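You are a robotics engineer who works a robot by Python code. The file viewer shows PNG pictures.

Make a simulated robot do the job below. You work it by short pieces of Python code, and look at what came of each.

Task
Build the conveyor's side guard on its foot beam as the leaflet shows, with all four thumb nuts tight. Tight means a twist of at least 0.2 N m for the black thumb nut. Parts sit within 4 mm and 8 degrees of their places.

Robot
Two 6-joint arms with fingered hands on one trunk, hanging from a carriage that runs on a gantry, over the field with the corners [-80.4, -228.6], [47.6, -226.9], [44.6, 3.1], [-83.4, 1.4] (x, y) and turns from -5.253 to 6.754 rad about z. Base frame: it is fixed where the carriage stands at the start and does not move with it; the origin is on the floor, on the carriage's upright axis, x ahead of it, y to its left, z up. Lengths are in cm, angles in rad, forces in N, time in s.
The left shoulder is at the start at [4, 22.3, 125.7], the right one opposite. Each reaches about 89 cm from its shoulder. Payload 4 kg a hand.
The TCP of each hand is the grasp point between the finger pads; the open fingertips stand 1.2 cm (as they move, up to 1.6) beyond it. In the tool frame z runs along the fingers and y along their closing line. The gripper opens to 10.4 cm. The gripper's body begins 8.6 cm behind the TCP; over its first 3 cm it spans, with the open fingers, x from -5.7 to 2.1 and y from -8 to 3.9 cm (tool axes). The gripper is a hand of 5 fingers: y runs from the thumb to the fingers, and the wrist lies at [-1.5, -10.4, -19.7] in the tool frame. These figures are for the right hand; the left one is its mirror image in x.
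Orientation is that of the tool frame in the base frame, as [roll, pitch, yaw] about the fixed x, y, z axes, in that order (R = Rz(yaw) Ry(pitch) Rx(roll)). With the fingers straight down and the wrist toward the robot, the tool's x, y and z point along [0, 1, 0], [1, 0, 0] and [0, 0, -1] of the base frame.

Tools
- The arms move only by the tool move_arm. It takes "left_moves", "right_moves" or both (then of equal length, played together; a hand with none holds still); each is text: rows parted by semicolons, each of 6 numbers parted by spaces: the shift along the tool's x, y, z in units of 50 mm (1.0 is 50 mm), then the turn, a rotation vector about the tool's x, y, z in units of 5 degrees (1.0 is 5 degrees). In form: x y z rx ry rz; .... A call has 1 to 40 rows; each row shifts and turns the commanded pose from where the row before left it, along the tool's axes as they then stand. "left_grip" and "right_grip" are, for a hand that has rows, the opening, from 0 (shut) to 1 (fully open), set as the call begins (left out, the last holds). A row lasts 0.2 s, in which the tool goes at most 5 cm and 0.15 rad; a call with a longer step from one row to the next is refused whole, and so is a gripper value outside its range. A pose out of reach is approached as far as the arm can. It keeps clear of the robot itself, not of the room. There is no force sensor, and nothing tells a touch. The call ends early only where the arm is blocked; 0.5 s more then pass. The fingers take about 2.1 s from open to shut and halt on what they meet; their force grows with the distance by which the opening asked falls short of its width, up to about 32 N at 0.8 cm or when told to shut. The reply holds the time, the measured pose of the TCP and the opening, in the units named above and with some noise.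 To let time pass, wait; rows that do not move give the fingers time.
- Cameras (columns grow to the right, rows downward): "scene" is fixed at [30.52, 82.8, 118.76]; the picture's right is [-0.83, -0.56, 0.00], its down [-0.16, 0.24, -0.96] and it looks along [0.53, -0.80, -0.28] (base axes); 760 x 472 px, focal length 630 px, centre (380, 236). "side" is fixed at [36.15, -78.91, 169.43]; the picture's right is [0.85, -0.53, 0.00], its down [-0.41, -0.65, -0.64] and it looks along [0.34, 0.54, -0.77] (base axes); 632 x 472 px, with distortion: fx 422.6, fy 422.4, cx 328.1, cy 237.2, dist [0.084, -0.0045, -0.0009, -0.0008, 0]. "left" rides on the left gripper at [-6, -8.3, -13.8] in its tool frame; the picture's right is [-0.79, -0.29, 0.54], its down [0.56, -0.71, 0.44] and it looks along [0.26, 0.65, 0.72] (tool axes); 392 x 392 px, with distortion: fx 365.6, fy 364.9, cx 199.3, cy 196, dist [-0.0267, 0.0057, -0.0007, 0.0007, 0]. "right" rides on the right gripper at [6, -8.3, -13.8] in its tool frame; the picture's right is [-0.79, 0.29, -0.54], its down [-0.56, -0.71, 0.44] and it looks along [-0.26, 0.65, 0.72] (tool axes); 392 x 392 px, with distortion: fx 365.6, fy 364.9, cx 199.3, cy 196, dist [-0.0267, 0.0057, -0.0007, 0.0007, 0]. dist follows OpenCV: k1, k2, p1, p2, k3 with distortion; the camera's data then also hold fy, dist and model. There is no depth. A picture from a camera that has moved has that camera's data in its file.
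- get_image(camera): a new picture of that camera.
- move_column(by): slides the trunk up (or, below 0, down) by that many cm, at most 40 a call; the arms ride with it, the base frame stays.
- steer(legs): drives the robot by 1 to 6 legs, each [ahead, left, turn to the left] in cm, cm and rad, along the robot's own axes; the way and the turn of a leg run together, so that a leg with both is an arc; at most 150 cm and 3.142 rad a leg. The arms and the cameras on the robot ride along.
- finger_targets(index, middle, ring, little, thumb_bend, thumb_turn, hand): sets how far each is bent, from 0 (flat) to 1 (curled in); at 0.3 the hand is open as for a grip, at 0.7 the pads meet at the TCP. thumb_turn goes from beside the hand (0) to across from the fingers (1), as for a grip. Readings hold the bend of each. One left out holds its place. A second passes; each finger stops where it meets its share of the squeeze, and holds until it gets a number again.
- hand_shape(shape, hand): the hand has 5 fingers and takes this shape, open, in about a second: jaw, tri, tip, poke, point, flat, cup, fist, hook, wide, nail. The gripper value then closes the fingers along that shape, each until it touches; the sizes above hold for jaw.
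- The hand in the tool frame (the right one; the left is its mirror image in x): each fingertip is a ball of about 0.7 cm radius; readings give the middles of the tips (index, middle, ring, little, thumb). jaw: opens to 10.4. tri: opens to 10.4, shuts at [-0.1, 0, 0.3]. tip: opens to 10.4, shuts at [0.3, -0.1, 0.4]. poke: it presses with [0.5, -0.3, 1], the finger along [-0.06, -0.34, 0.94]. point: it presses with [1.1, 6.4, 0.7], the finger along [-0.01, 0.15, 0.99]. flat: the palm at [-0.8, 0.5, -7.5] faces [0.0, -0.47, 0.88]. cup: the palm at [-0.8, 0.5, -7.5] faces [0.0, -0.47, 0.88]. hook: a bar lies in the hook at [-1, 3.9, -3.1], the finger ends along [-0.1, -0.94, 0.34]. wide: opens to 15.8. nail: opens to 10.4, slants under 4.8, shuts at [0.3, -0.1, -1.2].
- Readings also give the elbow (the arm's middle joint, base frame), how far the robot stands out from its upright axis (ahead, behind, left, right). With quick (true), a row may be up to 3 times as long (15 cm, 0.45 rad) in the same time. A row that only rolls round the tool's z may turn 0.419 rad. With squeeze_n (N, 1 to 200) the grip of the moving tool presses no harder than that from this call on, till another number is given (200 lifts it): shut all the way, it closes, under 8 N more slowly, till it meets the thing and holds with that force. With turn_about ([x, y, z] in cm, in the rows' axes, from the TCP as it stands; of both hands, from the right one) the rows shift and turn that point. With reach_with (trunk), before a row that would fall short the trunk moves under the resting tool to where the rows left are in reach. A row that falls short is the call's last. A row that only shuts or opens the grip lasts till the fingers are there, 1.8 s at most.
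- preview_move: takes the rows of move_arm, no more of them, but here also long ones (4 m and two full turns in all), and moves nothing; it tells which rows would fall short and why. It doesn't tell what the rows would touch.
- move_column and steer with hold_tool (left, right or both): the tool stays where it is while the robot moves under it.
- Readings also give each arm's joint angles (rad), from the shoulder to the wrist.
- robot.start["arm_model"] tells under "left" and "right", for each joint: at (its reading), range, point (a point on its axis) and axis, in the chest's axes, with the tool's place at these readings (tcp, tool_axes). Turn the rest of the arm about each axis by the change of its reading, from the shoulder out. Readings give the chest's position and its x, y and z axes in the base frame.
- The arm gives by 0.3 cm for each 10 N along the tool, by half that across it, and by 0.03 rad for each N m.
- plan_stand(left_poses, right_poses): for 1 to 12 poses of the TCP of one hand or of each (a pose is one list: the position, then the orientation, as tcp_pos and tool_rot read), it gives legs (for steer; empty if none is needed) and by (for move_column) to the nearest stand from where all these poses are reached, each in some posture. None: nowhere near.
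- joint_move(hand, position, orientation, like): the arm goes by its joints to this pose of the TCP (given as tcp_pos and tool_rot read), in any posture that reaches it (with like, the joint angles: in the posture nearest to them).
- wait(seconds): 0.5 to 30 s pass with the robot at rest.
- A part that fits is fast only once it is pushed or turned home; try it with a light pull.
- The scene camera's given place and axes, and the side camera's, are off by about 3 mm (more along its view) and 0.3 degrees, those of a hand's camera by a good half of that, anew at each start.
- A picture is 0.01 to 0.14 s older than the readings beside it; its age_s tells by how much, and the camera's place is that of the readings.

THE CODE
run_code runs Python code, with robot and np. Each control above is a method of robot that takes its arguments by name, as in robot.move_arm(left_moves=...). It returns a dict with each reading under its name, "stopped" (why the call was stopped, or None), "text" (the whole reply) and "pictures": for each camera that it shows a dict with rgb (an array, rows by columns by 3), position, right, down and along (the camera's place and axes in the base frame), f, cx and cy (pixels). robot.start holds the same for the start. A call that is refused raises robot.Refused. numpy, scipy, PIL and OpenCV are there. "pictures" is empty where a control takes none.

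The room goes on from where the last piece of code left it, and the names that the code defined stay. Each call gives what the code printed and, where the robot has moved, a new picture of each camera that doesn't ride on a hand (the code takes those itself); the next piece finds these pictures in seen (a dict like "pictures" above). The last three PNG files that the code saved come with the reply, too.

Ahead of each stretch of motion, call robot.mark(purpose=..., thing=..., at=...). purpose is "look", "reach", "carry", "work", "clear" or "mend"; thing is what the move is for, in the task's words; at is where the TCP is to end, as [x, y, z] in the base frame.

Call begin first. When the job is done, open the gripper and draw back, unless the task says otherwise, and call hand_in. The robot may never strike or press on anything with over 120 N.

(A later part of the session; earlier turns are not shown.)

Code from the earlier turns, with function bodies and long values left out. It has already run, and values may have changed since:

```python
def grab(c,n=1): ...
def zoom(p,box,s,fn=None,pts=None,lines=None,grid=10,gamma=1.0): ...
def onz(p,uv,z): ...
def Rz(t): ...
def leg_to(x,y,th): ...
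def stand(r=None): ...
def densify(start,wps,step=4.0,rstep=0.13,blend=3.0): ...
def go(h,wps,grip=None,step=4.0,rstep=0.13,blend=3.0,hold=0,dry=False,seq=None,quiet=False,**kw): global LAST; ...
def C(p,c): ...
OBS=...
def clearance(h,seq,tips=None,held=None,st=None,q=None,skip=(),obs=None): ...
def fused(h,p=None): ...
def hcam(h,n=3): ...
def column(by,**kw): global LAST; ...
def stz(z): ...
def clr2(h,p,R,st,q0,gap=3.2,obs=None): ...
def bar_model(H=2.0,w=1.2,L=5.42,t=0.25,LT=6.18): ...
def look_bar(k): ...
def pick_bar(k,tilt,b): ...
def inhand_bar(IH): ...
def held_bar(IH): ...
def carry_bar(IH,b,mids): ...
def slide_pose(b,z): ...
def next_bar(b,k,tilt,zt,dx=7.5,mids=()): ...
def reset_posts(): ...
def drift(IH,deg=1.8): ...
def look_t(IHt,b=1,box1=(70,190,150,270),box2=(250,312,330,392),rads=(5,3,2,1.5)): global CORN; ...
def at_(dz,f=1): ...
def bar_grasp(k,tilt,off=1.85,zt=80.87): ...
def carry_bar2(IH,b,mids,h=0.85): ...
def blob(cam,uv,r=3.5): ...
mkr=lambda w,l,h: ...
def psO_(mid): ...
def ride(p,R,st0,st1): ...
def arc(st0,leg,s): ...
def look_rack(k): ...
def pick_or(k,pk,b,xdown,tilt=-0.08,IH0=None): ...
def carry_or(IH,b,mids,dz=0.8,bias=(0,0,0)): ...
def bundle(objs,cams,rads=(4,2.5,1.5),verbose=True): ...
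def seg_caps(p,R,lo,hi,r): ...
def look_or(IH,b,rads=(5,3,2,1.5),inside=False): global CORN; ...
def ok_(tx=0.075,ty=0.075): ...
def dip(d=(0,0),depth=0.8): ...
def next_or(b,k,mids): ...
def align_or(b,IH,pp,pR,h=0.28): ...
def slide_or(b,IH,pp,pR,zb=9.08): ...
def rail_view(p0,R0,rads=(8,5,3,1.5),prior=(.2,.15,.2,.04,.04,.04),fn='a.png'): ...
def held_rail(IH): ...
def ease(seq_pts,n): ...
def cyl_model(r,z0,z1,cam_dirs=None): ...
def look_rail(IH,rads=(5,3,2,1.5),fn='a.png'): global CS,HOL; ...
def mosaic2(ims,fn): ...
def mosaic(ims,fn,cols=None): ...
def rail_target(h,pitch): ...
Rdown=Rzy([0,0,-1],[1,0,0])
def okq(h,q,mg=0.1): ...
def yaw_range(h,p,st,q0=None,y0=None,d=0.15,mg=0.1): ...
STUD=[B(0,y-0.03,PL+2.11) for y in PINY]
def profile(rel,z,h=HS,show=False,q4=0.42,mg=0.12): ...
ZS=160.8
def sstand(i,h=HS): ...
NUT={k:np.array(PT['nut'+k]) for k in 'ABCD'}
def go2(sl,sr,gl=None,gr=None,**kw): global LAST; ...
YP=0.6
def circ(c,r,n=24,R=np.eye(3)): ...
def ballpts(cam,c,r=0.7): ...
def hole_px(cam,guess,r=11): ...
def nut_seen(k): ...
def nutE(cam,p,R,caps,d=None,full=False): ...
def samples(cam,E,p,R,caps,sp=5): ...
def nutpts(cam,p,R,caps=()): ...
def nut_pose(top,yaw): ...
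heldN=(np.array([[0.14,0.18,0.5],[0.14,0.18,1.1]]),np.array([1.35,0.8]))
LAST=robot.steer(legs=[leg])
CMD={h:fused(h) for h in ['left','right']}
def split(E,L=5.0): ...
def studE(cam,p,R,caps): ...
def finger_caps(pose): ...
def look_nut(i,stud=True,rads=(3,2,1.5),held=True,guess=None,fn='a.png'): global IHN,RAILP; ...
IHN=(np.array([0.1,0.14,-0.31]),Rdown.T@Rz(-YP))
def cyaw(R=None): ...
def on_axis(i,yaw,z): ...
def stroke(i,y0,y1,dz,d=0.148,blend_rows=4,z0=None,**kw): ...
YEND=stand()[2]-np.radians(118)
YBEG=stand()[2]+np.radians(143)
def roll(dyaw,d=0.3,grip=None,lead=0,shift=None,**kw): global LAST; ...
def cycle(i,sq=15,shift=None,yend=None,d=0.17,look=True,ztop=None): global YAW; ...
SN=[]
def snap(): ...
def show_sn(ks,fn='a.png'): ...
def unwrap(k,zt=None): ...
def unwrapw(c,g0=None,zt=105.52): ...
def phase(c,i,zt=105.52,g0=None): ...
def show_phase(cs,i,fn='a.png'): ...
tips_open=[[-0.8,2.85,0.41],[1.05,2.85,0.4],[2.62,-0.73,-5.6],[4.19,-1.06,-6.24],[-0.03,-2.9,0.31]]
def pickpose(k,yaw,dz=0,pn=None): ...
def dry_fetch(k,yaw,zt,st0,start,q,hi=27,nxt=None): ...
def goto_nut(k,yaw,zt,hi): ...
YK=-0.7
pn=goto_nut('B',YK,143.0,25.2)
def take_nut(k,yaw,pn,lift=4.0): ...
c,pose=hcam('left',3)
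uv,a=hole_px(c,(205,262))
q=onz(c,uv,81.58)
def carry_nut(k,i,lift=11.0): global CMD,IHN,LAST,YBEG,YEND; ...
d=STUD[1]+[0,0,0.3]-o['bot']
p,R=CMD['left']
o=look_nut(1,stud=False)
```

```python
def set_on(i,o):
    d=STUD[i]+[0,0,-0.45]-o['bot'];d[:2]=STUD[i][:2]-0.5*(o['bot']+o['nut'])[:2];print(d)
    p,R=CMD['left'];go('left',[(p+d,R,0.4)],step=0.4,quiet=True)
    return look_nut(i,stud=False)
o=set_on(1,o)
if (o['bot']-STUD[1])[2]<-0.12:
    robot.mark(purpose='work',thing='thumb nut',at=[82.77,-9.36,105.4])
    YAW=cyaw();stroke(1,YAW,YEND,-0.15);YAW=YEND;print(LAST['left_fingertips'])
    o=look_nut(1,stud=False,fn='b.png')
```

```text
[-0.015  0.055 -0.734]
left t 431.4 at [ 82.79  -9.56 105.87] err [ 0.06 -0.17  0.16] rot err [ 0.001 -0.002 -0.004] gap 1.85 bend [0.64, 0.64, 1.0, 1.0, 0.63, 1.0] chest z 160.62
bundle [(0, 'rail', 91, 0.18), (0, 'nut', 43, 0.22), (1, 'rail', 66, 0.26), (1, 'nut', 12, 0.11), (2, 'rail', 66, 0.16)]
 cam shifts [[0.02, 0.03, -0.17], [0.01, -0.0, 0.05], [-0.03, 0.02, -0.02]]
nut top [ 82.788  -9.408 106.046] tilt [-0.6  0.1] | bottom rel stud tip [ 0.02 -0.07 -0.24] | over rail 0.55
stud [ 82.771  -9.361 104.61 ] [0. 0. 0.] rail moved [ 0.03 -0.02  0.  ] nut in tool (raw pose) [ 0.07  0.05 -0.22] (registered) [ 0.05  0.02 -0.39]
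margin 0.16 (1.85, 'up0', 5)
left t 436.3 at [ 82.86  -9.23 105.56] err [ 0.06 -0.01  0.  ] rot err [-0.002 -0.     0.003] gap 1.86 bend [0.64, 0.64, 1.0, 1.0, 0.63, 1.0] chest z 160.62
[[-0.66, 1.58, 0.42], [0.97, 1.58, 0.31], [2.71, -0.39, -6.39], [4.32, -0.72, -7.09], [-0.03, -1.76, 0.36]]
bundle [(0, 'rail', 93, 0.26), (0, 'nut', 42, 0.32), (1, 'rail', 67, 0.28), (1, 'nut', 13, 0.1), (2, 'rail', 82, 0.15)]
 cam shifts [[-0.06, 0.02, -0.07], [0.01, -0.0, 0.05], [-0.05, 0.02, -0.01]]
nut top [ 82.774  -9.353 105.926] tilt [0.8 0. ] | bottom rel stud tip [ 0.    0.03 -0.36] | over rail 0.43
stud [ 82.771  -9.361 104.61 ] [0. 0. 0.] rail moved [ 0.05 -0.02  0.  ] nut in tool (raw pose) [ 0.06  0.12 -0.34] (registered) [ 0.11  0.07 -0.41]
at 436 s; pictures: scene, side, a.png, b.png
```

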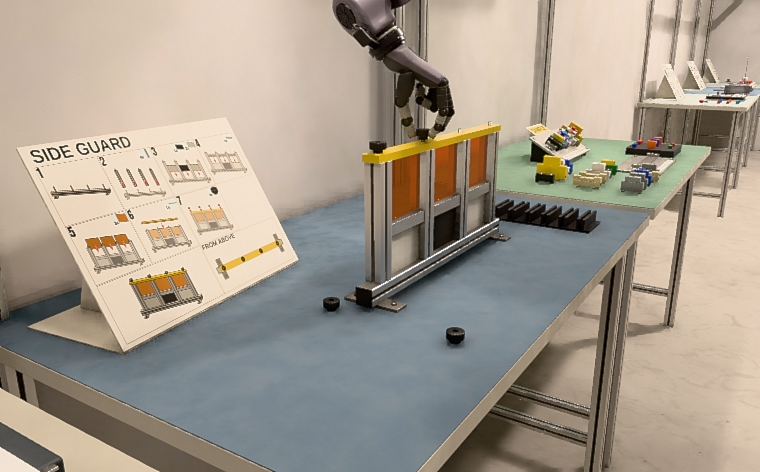

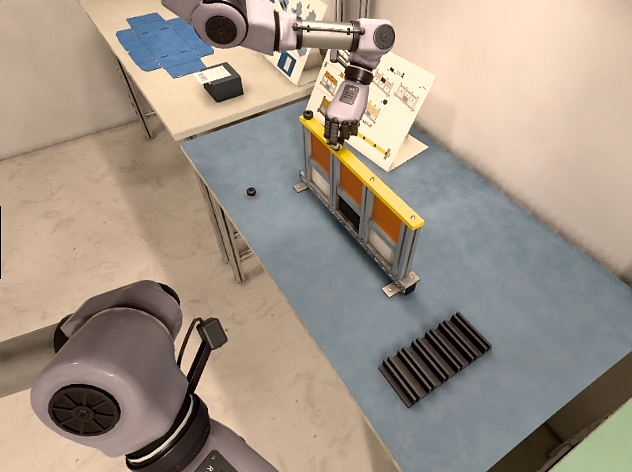

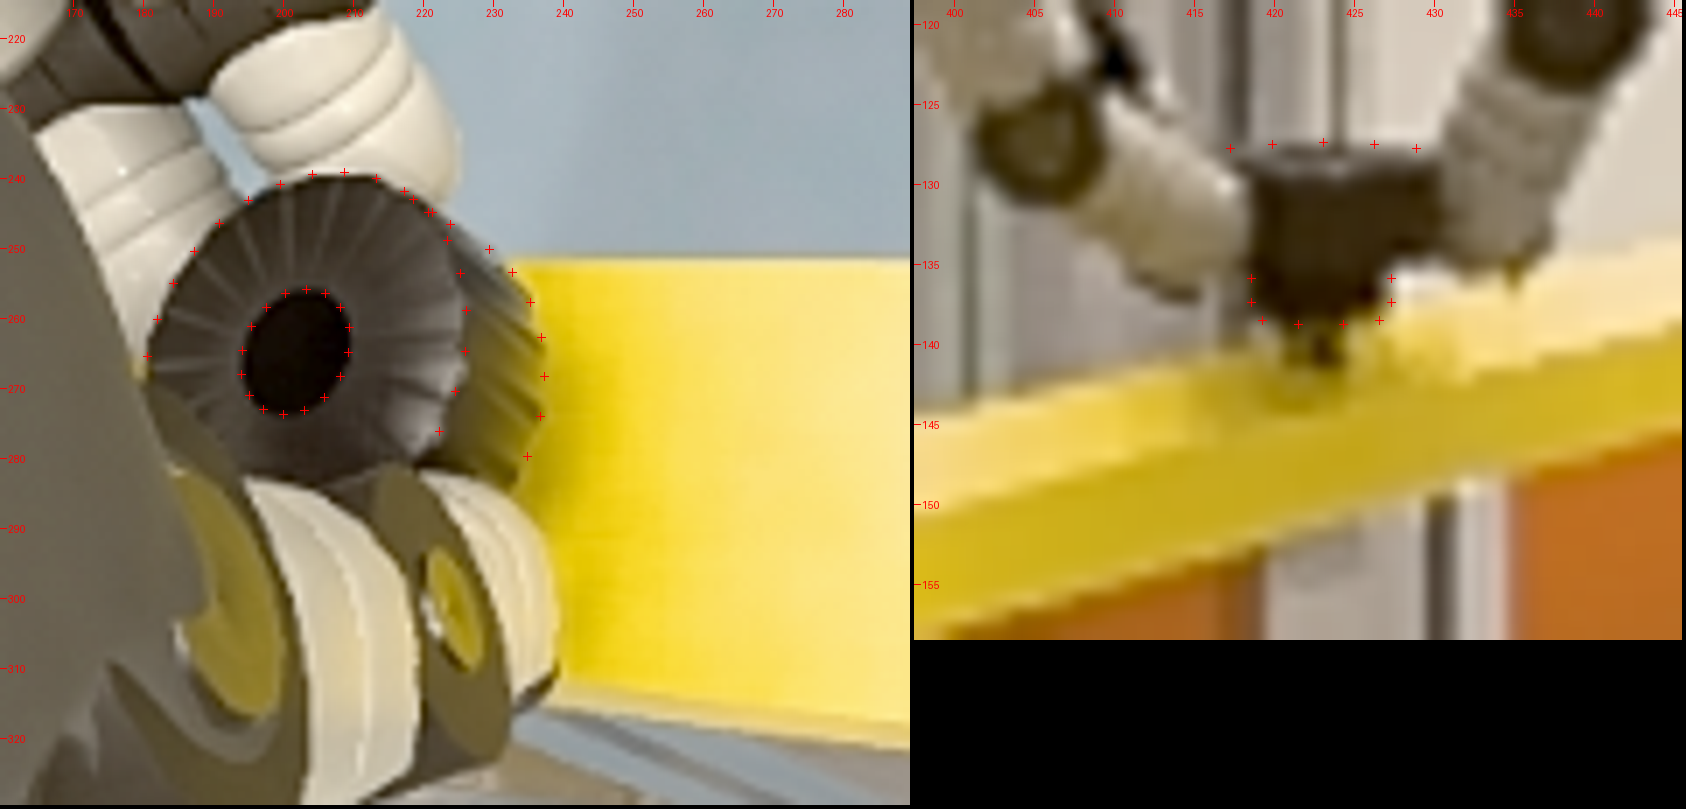

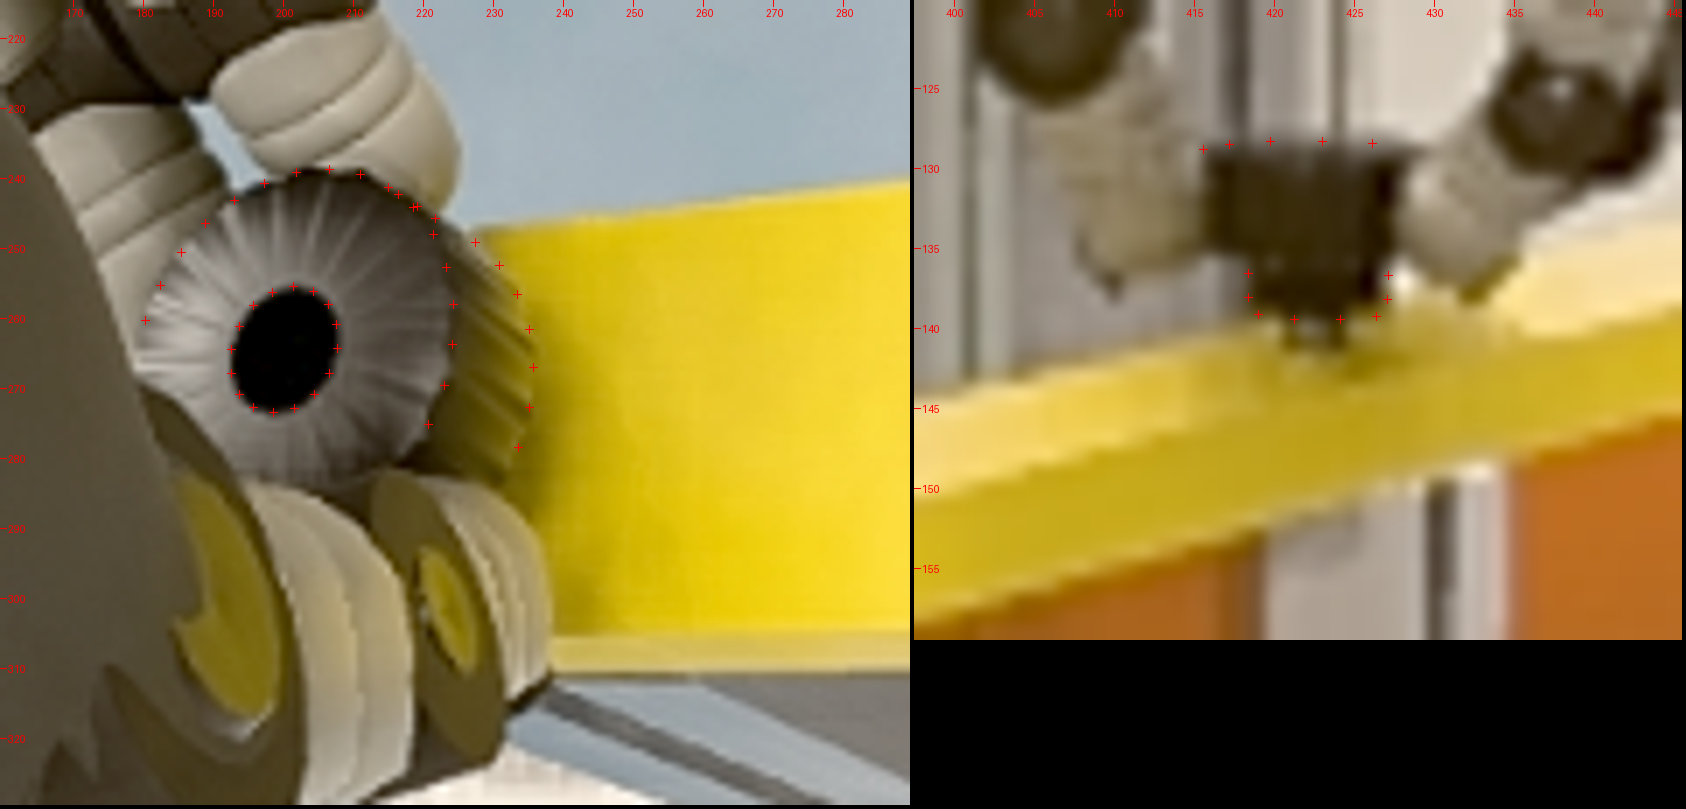

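```python
def run_down(i,n,z):
    seq=[on_axis(i,y,105.4) for y in np.linspace(YEND,YBEG,16)]
    r=clearance('left',seq,tips=tips_open,skip=['rail','S%d'%i,'P%d'%i]);print('swing',r[0],min(r[2]))
    if r[0]<0.03 or min(r[2])[0]<0.5: raise Exception('swing')
    for k in range(n):
        o=cycle(i,sq=15,shift=(0,0,-0.04),ztop=z-0.09);dz=z-o['nut'][2];z=o['nut'][2];print('   sank %.3f'%dz)
        if dz<0.03 or LAST['stopped'] or z<105.63: break
    return o
o=run_down(1,3,o['nut'][2])
```

```text
swing 0.15479090860554168 (1.7, 'up0', 3)
roll 261 None dt 4.9 err [ 0.02 -0.15 -0.08] [ 0.003 -0.003  0.007] gap 4.46 [[-0.82, 3.03, 0.38], [1.03, 2.93, 0.39], [0.07, -3.08, 0.27]]
roll -261 None dt 7.5 err [-0.03 -0.08 -0.26] [ 0.    -0.004 -0.   ] gap 1.6 [[-0.72, 1.52, 0.39], [0.97, 1.45, 0.43], [0.09, -1.72, 0.32]]
bundle [(0, 'rail', 97, 0.2), (0, 'nut', 41, 0.25), (1, 'rail', 67, 0.34), (1, 'nut', 14, 0.14), (2, 'rail', 81, 0.19)]
 cam shifts [[-0.08, 0.05, -0.08], [0.02, 0.01, 0.05], [-0.03, 0.01, -0.01]]
nut top [ 82.724  -9.346 105.897] tilt [0.4 0.5] | bottom rel stud tip [-0.06  0.03 -0.39] | over rail 0.4
stud [ 82.771  -9.361 104.61 ] [0. 0. 0.] rail moved [ 0.01 -0.03 -0.  ] nut in tool (raw pose) [ 0.02  0.06 -0.63] (registered) [ 0.1   0.01 -0.71]
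   sank 0.030
at 449 s; pictures: scene, side, a.png
```

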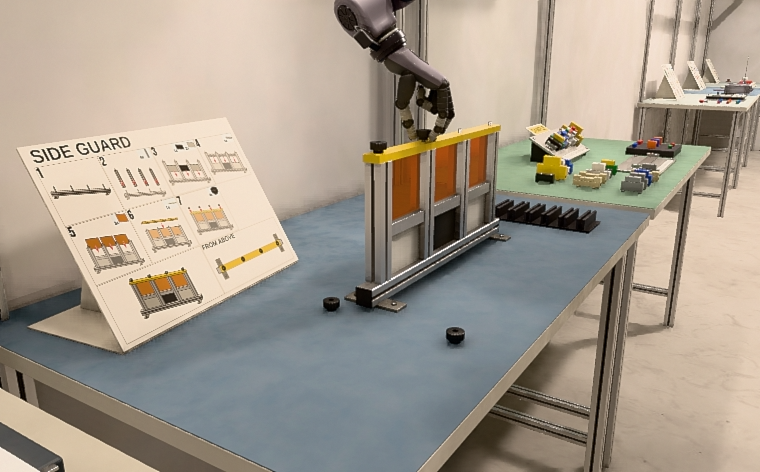

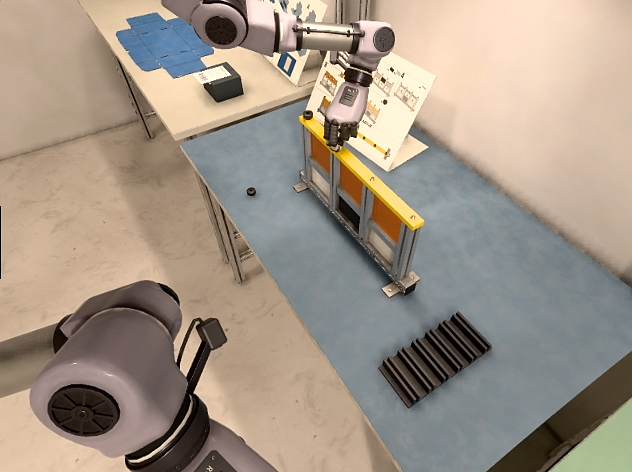

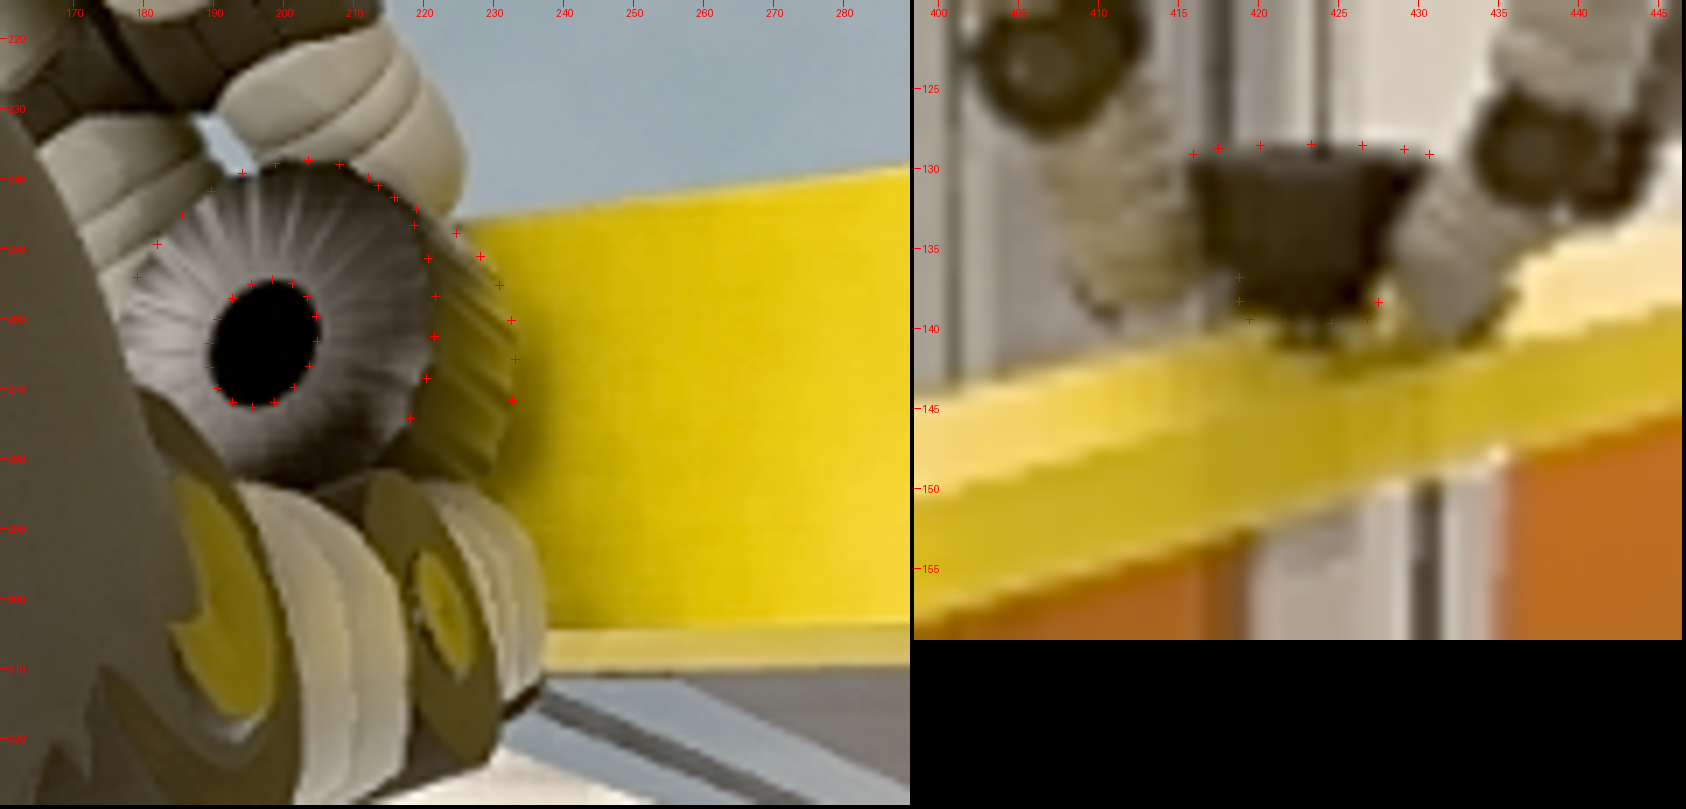

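```python
def run_down(i,n,z,shift=None):
    for k in range(n):
        o=cycle(i,sq=15,shift=shift if k==0 else None,ztop=z-0.09);dz=z-o['nut'][2];z=o['nut'][2];print('   sank %.3f'%dz)
        if dz<0.02 or LAST['stopped'] or z<105.65: break
    return o
o=run_down(1,3,o['nut'][2],shift=(0,0,0.05))
```

```text
roll 261 None dt 5.2 err [-0.03 -0.12 -0.18] [ 0.001 -0.003 -0.001] gap 4.57 [[-0.8, 2.96, 0.41], [0.98, 3.03, 0.37], [0.13, -3.1, 0.26]]
roll -261 None dt 7.7 err [-0.01 -0.07 -0.23] [-0.001  0.005  0.002] gap 1.69 [[-0.72, 1.7, 0.42], [1.04, 1.5, 0.41], [0.06, -1.69, 0.33]]
bundle [(0, 'rail', 96, 0.28), (0, 'nut', 40, 0.29), (1, 'rail', 65, 0.33), (1, 'nut', 14, 0.11), (2, 'rail', 80, 0.17)]
 cam shifts [[-0.05, 0.02, -0.06], [-0.0, -0.01, 0.06], [-0.03, 0.02, -0.01]]
nut top [ 82.721  -9.345 105.781] tilt [0.9 0.7] | bottom rel stud tip [-0.07  0.04 -0.51] | over rail 0.28
stud [ 82.771  -9.361 104.61 ] [0. 0. 0.] rail moved [ 0.04 -0.01 -0.  ] nut in tool (raw pose) [ 0.01  0.09 -0.44] (registered) [ 0.06  0.04 -0.5 ]
   sank 0.115
roll 261 None dt 5.1 err [ 0.01 -0.17 -0.15] [ 0.003 -0.001 -0.001] gap 4.52 [[-0.89, 2.97, 0.46], [0.97, 2.99, 0.37], [-0.03, -3.04, 0.32]]
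roll -261 None dt 7.6 err [-0.05 -0.08 -0.22] [-0.004  0.005 -0.004] gap 1.72 [[-0.65, 1.54, 0.33], [1.02, 1.54, 0.37], [0.05, -1.66, 0.34]]
bundle [(0, 'rail', 95, 0.26), (0, 'nut', 39, 0.25), (1, 'rail', 63, 0.28), (1, 'nut', 14, 0.2), (2, 'rail', 81, 0.17)]
 cam shifts [[-0.04, 0.03, -0.09], [0.0, -0.0, 0.07], [-0.04, 0.02, -0.01]]
nut top [ 82.711  -9.354 105.725] tilt [0.4 0.3] | bottom rel stud tip [-0.07  0.02 -0.56] | over rail 0.23
stud [ 82.771  -9.361 104.61 ] [0. 0. 0.] rail moved [ 0.04 -0.03 -0.  ] nut in tool (raw pose) [ 0.03  0.05 -0.38] (registered) [ 0.07  0.03 -0.47]
   sank 0.056
roll 261 None dt 5.2 err [ 0.03 -0.09 -0.14] [-0.    -0.001 -0.004] gap 4.47 [[-0.82, 2.98, 0.4], [0.96, 2.94, 0.42], [-0.04, -3.08, 0.29]]
roll -261 None dt 8.0 err [-0.02 -0.07 -0.21] [ 0.002 -0.001 -0.005] gap 1.78 [[-0.65, 1.65, 0.41], [0.98, 1.45, 0.46], [-0.08, -1.59, 0.38]]
bundle [(0, 'rail', 97, 0.19), (0, 'nut', 42, 0.24), (1, 'rail', 64, 0.31), (1, 'nut', 12, 0.13), (2, 'rail', 81, 0.18)]
 cam shifts [[-0.08, 0.03, -0.12], [0.01, -0.0, 0.06], [-0.02, 0.02, -0.01]]
nut top [ 82.683  -9.375 105.615] tilt [1.3 0.4] | bottom rel stud tip [-0.1   0.03 -0.67] | over rail 0.12
stud [ 82.771  -9.361 104.61 ] [0. 0. 0.] rail moved [ 0.02 -0.02 -0.  ] nut in tool (raw pose) [ 0.03  0.12 -0.25] (registered) [ 0.09  0.06 -0.37]
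   sank 0.110
at 488 s; pictures: scene, side, a.png
```

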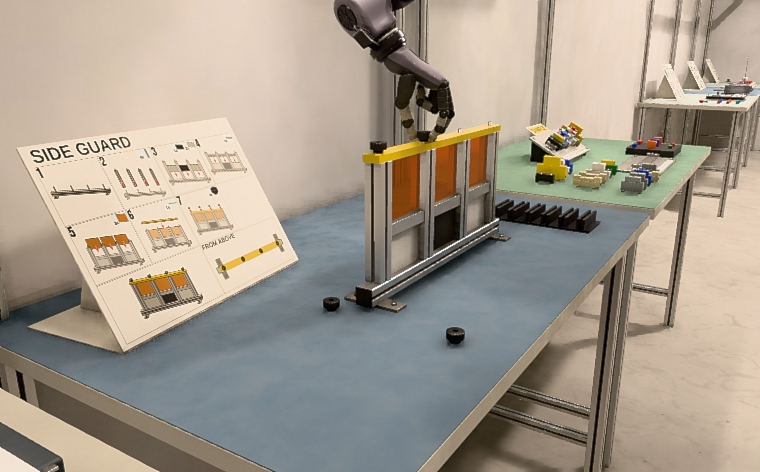

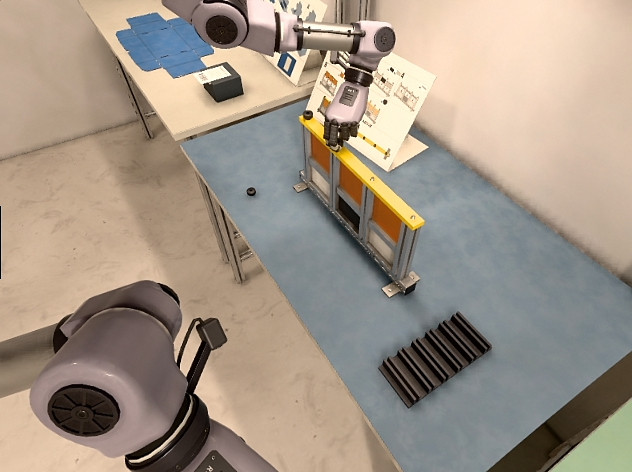

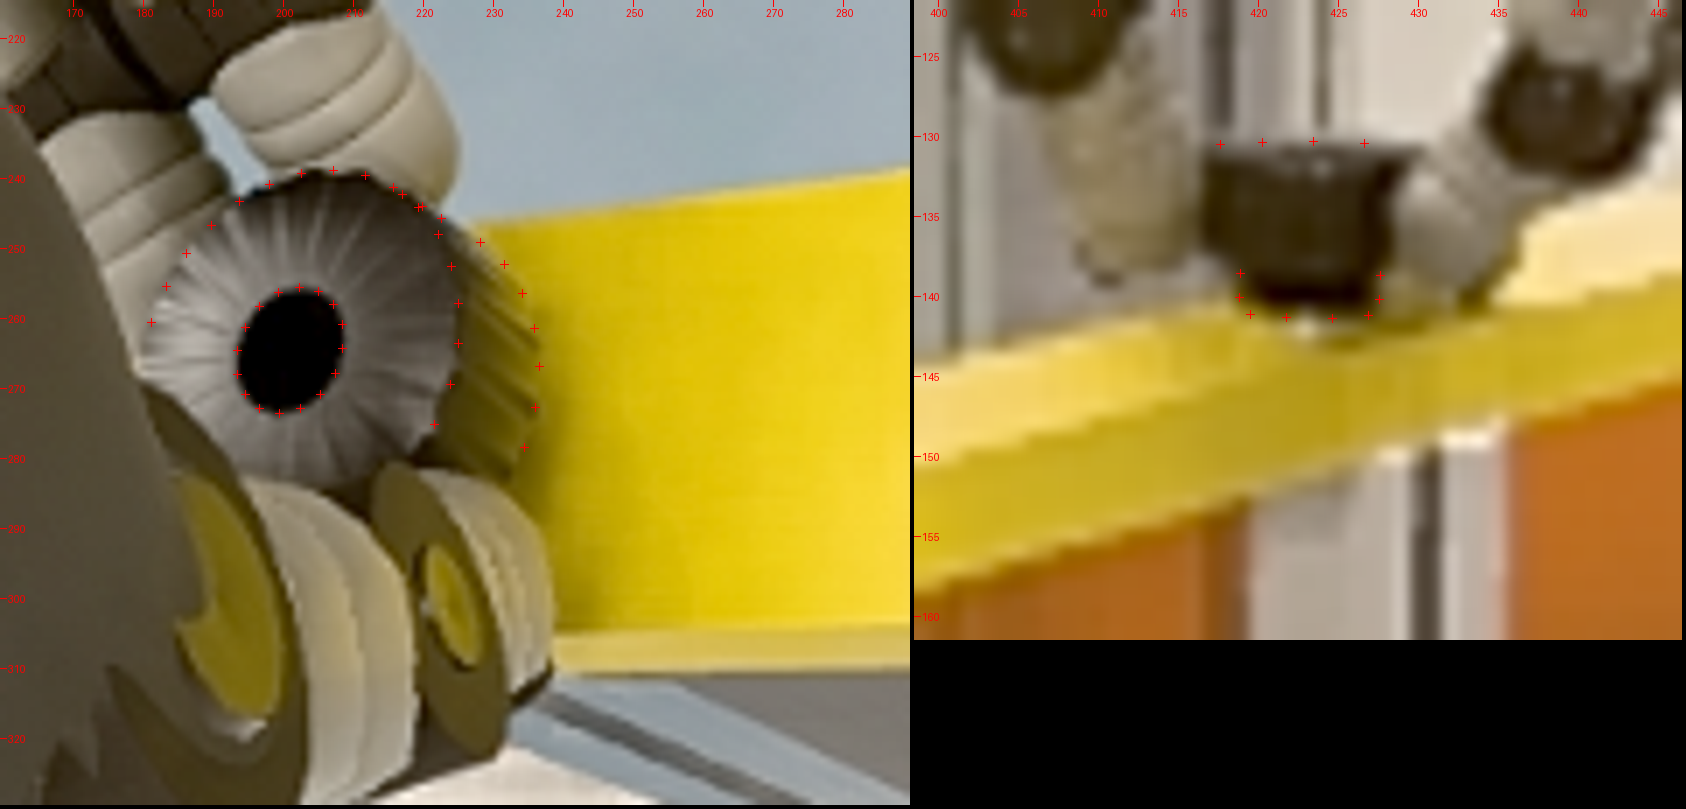

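```python
o=cycle(1,sq=15,shift=(-0.03,0,-0.03),ztop=105.53)
print(LAST['left_bend'])
```

```text
roll 261 None dt 5.2 err [ 0.12 -0.1  -0.26] [ 0.001 -0.    -0.002] gap 4.62 [[-0.82, 3.01, 0.42], [0.93, 3.06, 0.38], [0.0, -3.12, 0.32]]
roll -261 None dt 7.9 err [ 0.07 -0.04 -0.21] [ 0.003  0.002 -0.006] gap 1.8 [[-0.73, 1.62, 0.41], [0.99, 1.56, 0.45], [0.02, -1.69, 0.32]]
bundle [(0, 'rail', 34, 0.35), (0, 'nut', 43, 0.33), (1, 'rail', 67, 0.32), (1, 'nut', 13, 0.21), (2, 'rail', 81, 0.18)]
 cam shifts [[0.1, -0.08, 0.03], [0.0, -0.0, 0.05], [-0.06, 0.02, -0.01]]
nut top [ 82.935  -9.511 105.523] tilt [0.6 1.3] | bottom rel stud tip [ 0.12 -0.13 -0.77] | over rail 0.03
stud [ 82.771  -9.361 104.61 ] [0. 0. 0.] rail moved [ 0.01 -0.   -0.  ] nut in tool (raw pose) [ 0.26  0.03 -0.2 ] (registered) [ 0.15  0.07 -0.17]
[0.63, 0.64, 1.0, 1.0, 0.62, 1.0]
at 501 s; pictures: scene, side, a.png
```

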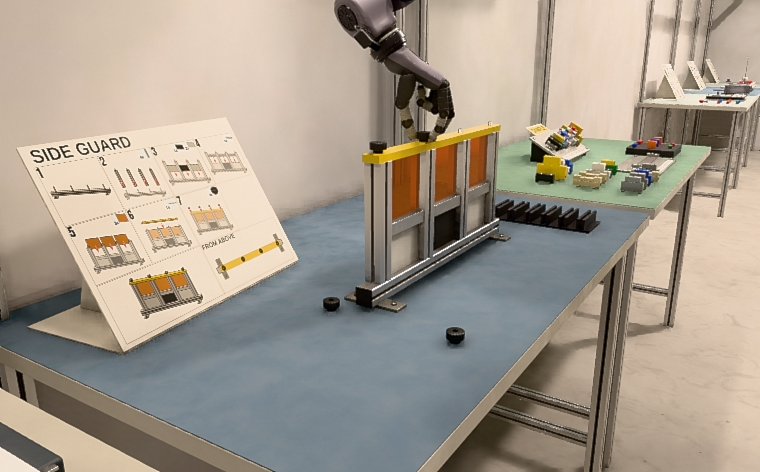

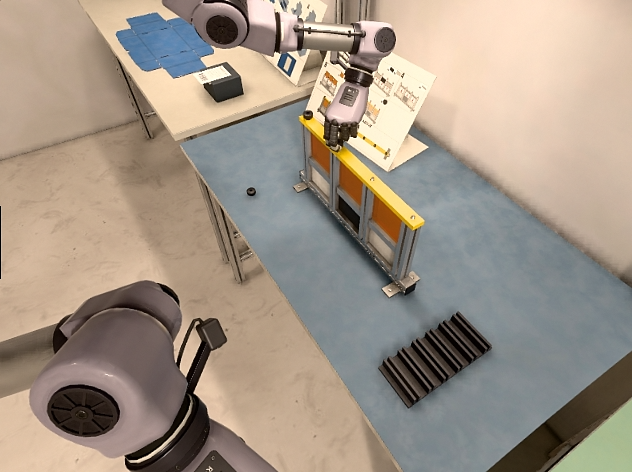

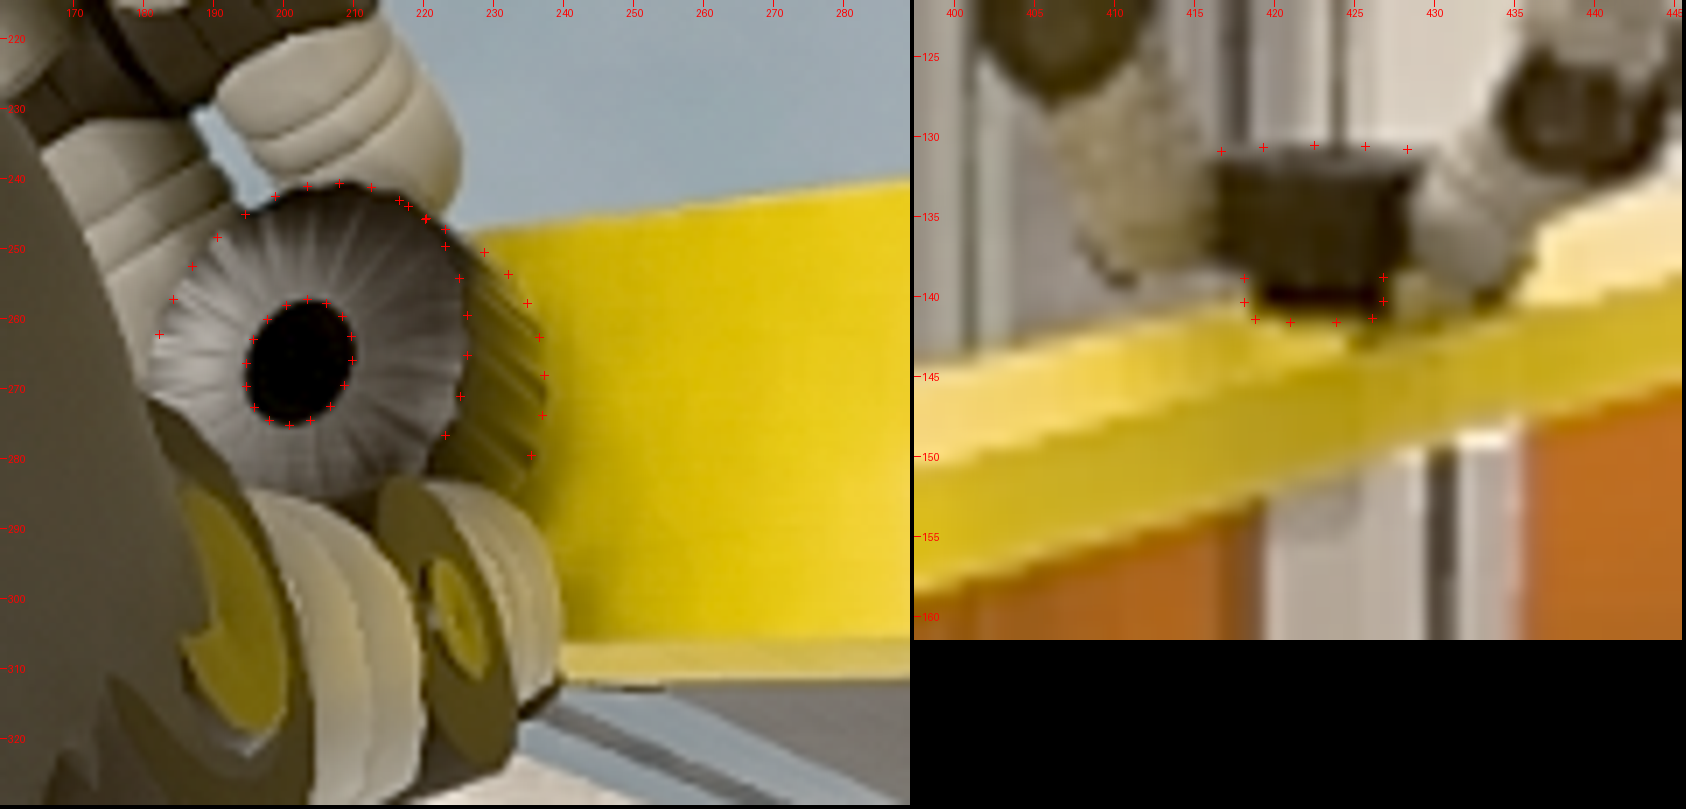

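```python
def tighten(i,sq=27,first=0.52,step=0.52,back=True):
    global YAW,SN
    SN=[]
    if back:
        roll(YBEG-YAW,d=0.33,grip=0.44,lead=2);YAW=YBEG;snap()
        roll(-first,d=0.15,grip=0.0,lead=3,squeeze_n=sq);YAW-=first;snap()
    while LAST['left_fingertips'][4][0]>-0.33 and YAW-step>YEND-0.05 and not LAST['stopped']:
        roll(-step,d=0.15);YAW-=step;snap()
tighten(1)
show_phase([s[0] for s in SN[-5:]],1)
```

```text
roll 261 None dt 4.9 err [-0.11 -0.04 -0.28] [ 0.003  0.    -0.009] gap 4.58 [[-0.78, 3.0, 0.45], [1.06, 3.04, 0.38], [0.01, -3.1, 0.31]]
yaw cmd 1.902 meas-cmd -0.0098 sd 0.0000 j7 2.478 [0.52, 0.53, 0.95, 0.96, 0.51, 1.0]
roll -30 None dt 3.0 err [-0.06  0.02 -0.21] [ 0.005  0.003 -0.009] gap 1.66 [[-0.67, 1.74, 0.38], [1.02, 1.35, 0.43], [-0.13, -1.58, 0.15]]
yaw cmd 1.382 meas-cmd -0.0081 sd 0.0000 j7 2.002 [0.62, 0.65, 1.0, 1.0, 0.63, 1.0]
roll -30 None dt 1.3 err [ 0.01  0.04 -0.15] [0.009 0.002 0.002] gap 1.58 [[-0.71, 1.83, 0.34], [1.02, 1.35, 0.43], [-0.18, -1.49, 0.22]]
yaw cmd 0.862 meas-cmd 0.0012 sd 0.0000 j7 1.552 [0.62, 0.65, 1.0, 1.0, 0.63, 1.0]
roll -30 None dt 1.5 err [-0.09  0.29 -0.16] [ 0.014 -0.005  0.002] gap 1.58 [[-0.71, 1.83, 0.34], [0.99, 1.3, 0.4], [0.0, -1.42, 0.19]]
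yaw cmd 0.342 meas-cmd 0.0016 sd 0.0000 j7 1.075 [0.62, 0.66, 1.0, 1.0, 0.63, 1.0]
roll -30 None dt 1.6 err [ 0.18  0.76 -0.14] [ 0.022 -0.009 -0.004] gap 0.61 [[-0.73, 1.53, 0.4], [0.99, 0.07, 0.05], [0.68, -0.75, 0.03]]
yaw cmd -0.178 meas-cmd -0.0049 sd 0.0000 j7 0.506 [0.64, 0.73, 1.0, 1.0, 0.66, 1.0]
roll -30 None dt 1.3 err [0.92 0.34 0.26] [ 0.009 -0.02  -0.002] gap 0.0 [[-0.55, 1.0, 0.39], [1.01, 0.44, 0.4], [0.67, 0.12, -0.06]]
yaw cmd -0.698 meas-cmd -0.0020 sd 0.0000 j7 -0.11 [0.67, 0.71, 1.0, 1.0, 0.72, 1.0]
roll -30 None dt 1.5 err [ 1.05 -0.51  0.37] [-0.003 -0.025 -0.002] gap 0.0 [[-0.56, 0.88, 0.41], [1.01, 0.44, 0.4], [0.51, 0.15, -0.15]]
yaw cmd -1.218 meas-cmd -0.0018 sd 0.0000 j7 -0.733 [0.69, 0.71, 1.0, 1.0, 0.73, 1.0]
roll -30 None dt 1.3 err [ 0.9  -1.12  0.4 ] [-0.014 -0.025  0.003] gap 0.0 [[-0.54, 0.62, 0.29], [0.95, 0.41, 0.33], [0.25, 0.22, -0.17]]
yaw cmd -1.738 meas-cmd 0.0030 sd 0.0000 j7 -1.293 [0.7, 0.71, 1.0, 1.0, 0.76, 1.0]
roll -30 None dt 1.5 err [ 0.41 -1.45  0.36] [-0.022 -0.014 -0.004] gap 0.0 [[-0.67, 0.69, 0.43], [1.08, -0.05, 0.12], [0.03, 0.7, -0.36]]
yaw cmd -2.258 meas-cmd -0.0029 sd 0.0000 j7 -1.82 [0.7, 0.73, 1.0, 1.0, 0.79, 1.0]
at 519 s; pictures: scene, side, a.png
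```

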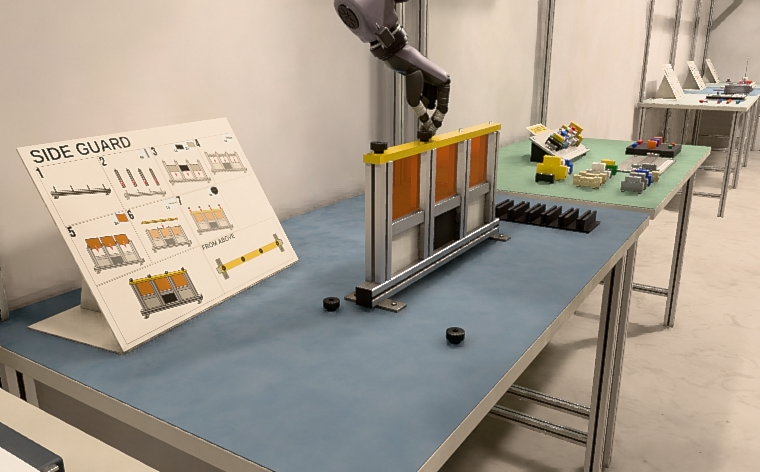

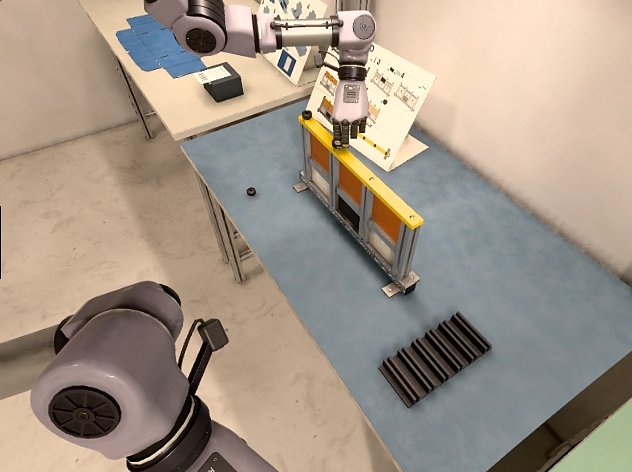

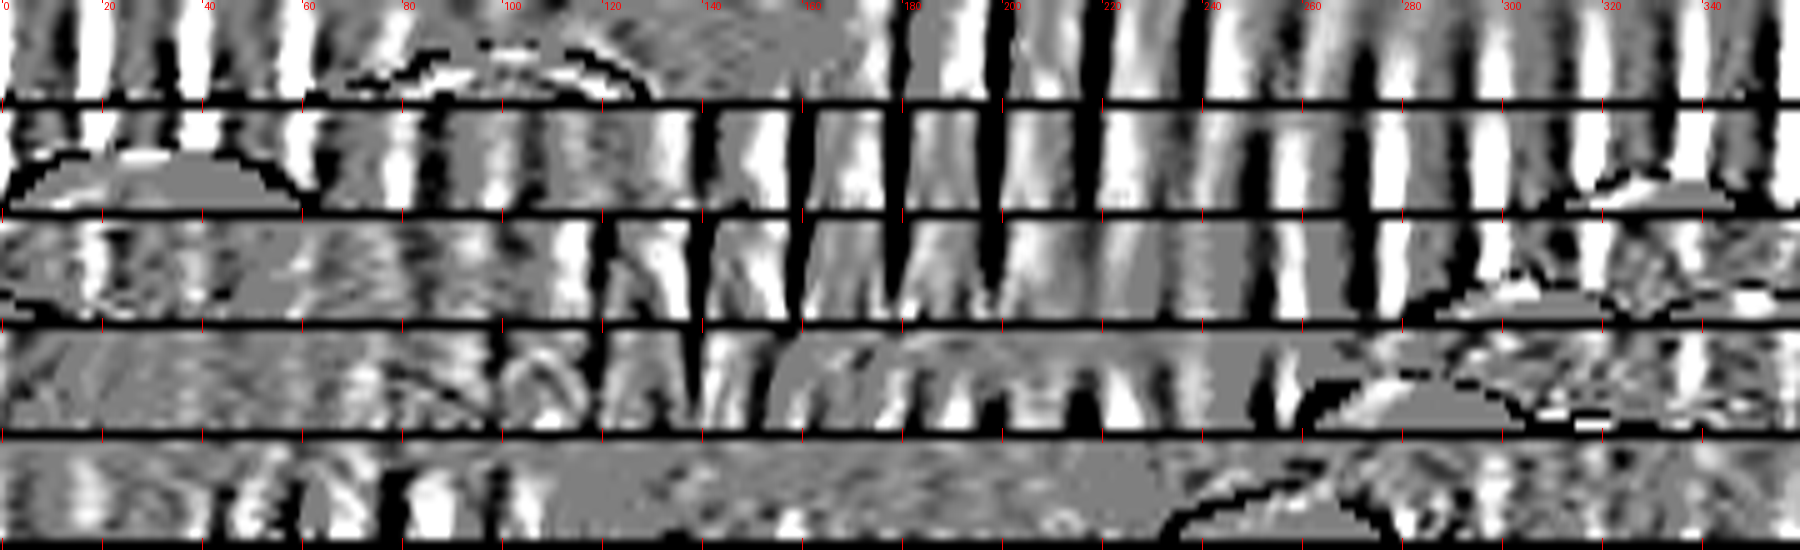

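```python
sc=C(grab('scene',8),'scene');c,_=hcam('left',3)
mosaic([zoom(c,(120,180,300,340),5,None,gamma=.7),zoom(sc,(355,105,455,170),9,None,gamma=.7)],'a.png',2)
show_phase([s[0] for s in SN[:5]],1,'b.png')
print(LAST['text'])
```

```text
clock: 518.5
left_tcp_pos: [83.09, -10.69, 105.99]
left_tool_rot: [3.134, -0.027, -0.693]
left_finger_gap: 0.0
left_shape: tri
left_bend: [0.7, 0.73, 1.0, 1.0, 0.79, 1.0]
left_fingertips: [[-0.67, 0.69, 0.43], [1.08, -0.05, 0.12], [2.7, -0.46, -6.65], [4.33, -0.74, -7.08], [0.03, 0.7, -0.36]]
left_joint angles: [0.45, 0.36, 0.0, 1.063, 0.958, -1.691, -1.82]
left_elbow: [59.78, 4.06, 133.18]
right_tcp_pos: [34.27, -68.64, 118.46]
right_tool_rot: [3.132, 0.019, 0.392]
right_finger_gap: 4.36
right_shape: tri
right_bend: [0.53, 0.53, 0.95, 0.96, 0.52, 1.0]
right_fingertips: [[0.8, 2.87, 0.43], [-1.05, 2.86, 0.39], [-2.57, -0.87, -5.49], [-4.21, -1.05, -6.12], [-0.01, -2.97, 0.35]]
right_joint angles: [-0.208, 0.354, 0.0, 2.122, -0.096, -1.41, 0.735]
right_elbow: [4.9, -41.16, 128.47]
left joints allow a turn about the tool's z of: [1.047, -4.712]
trunk travel left (down, up): [-78.0, 2.0]
robot x, y, heading: [23.59, -12.6, -0.591]
stands out: [54.8, 9.4, 50.6, 46.6]
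chest position: [23.61, -12.81, 160.76]
chest axes: [[0.8287, -0.5597, 0.0021], [0.5597, 0.8287, -0.0016], [-0.0009, 0.0025, 1.0]]
at 519 s; pictures: a.png, b.png
```

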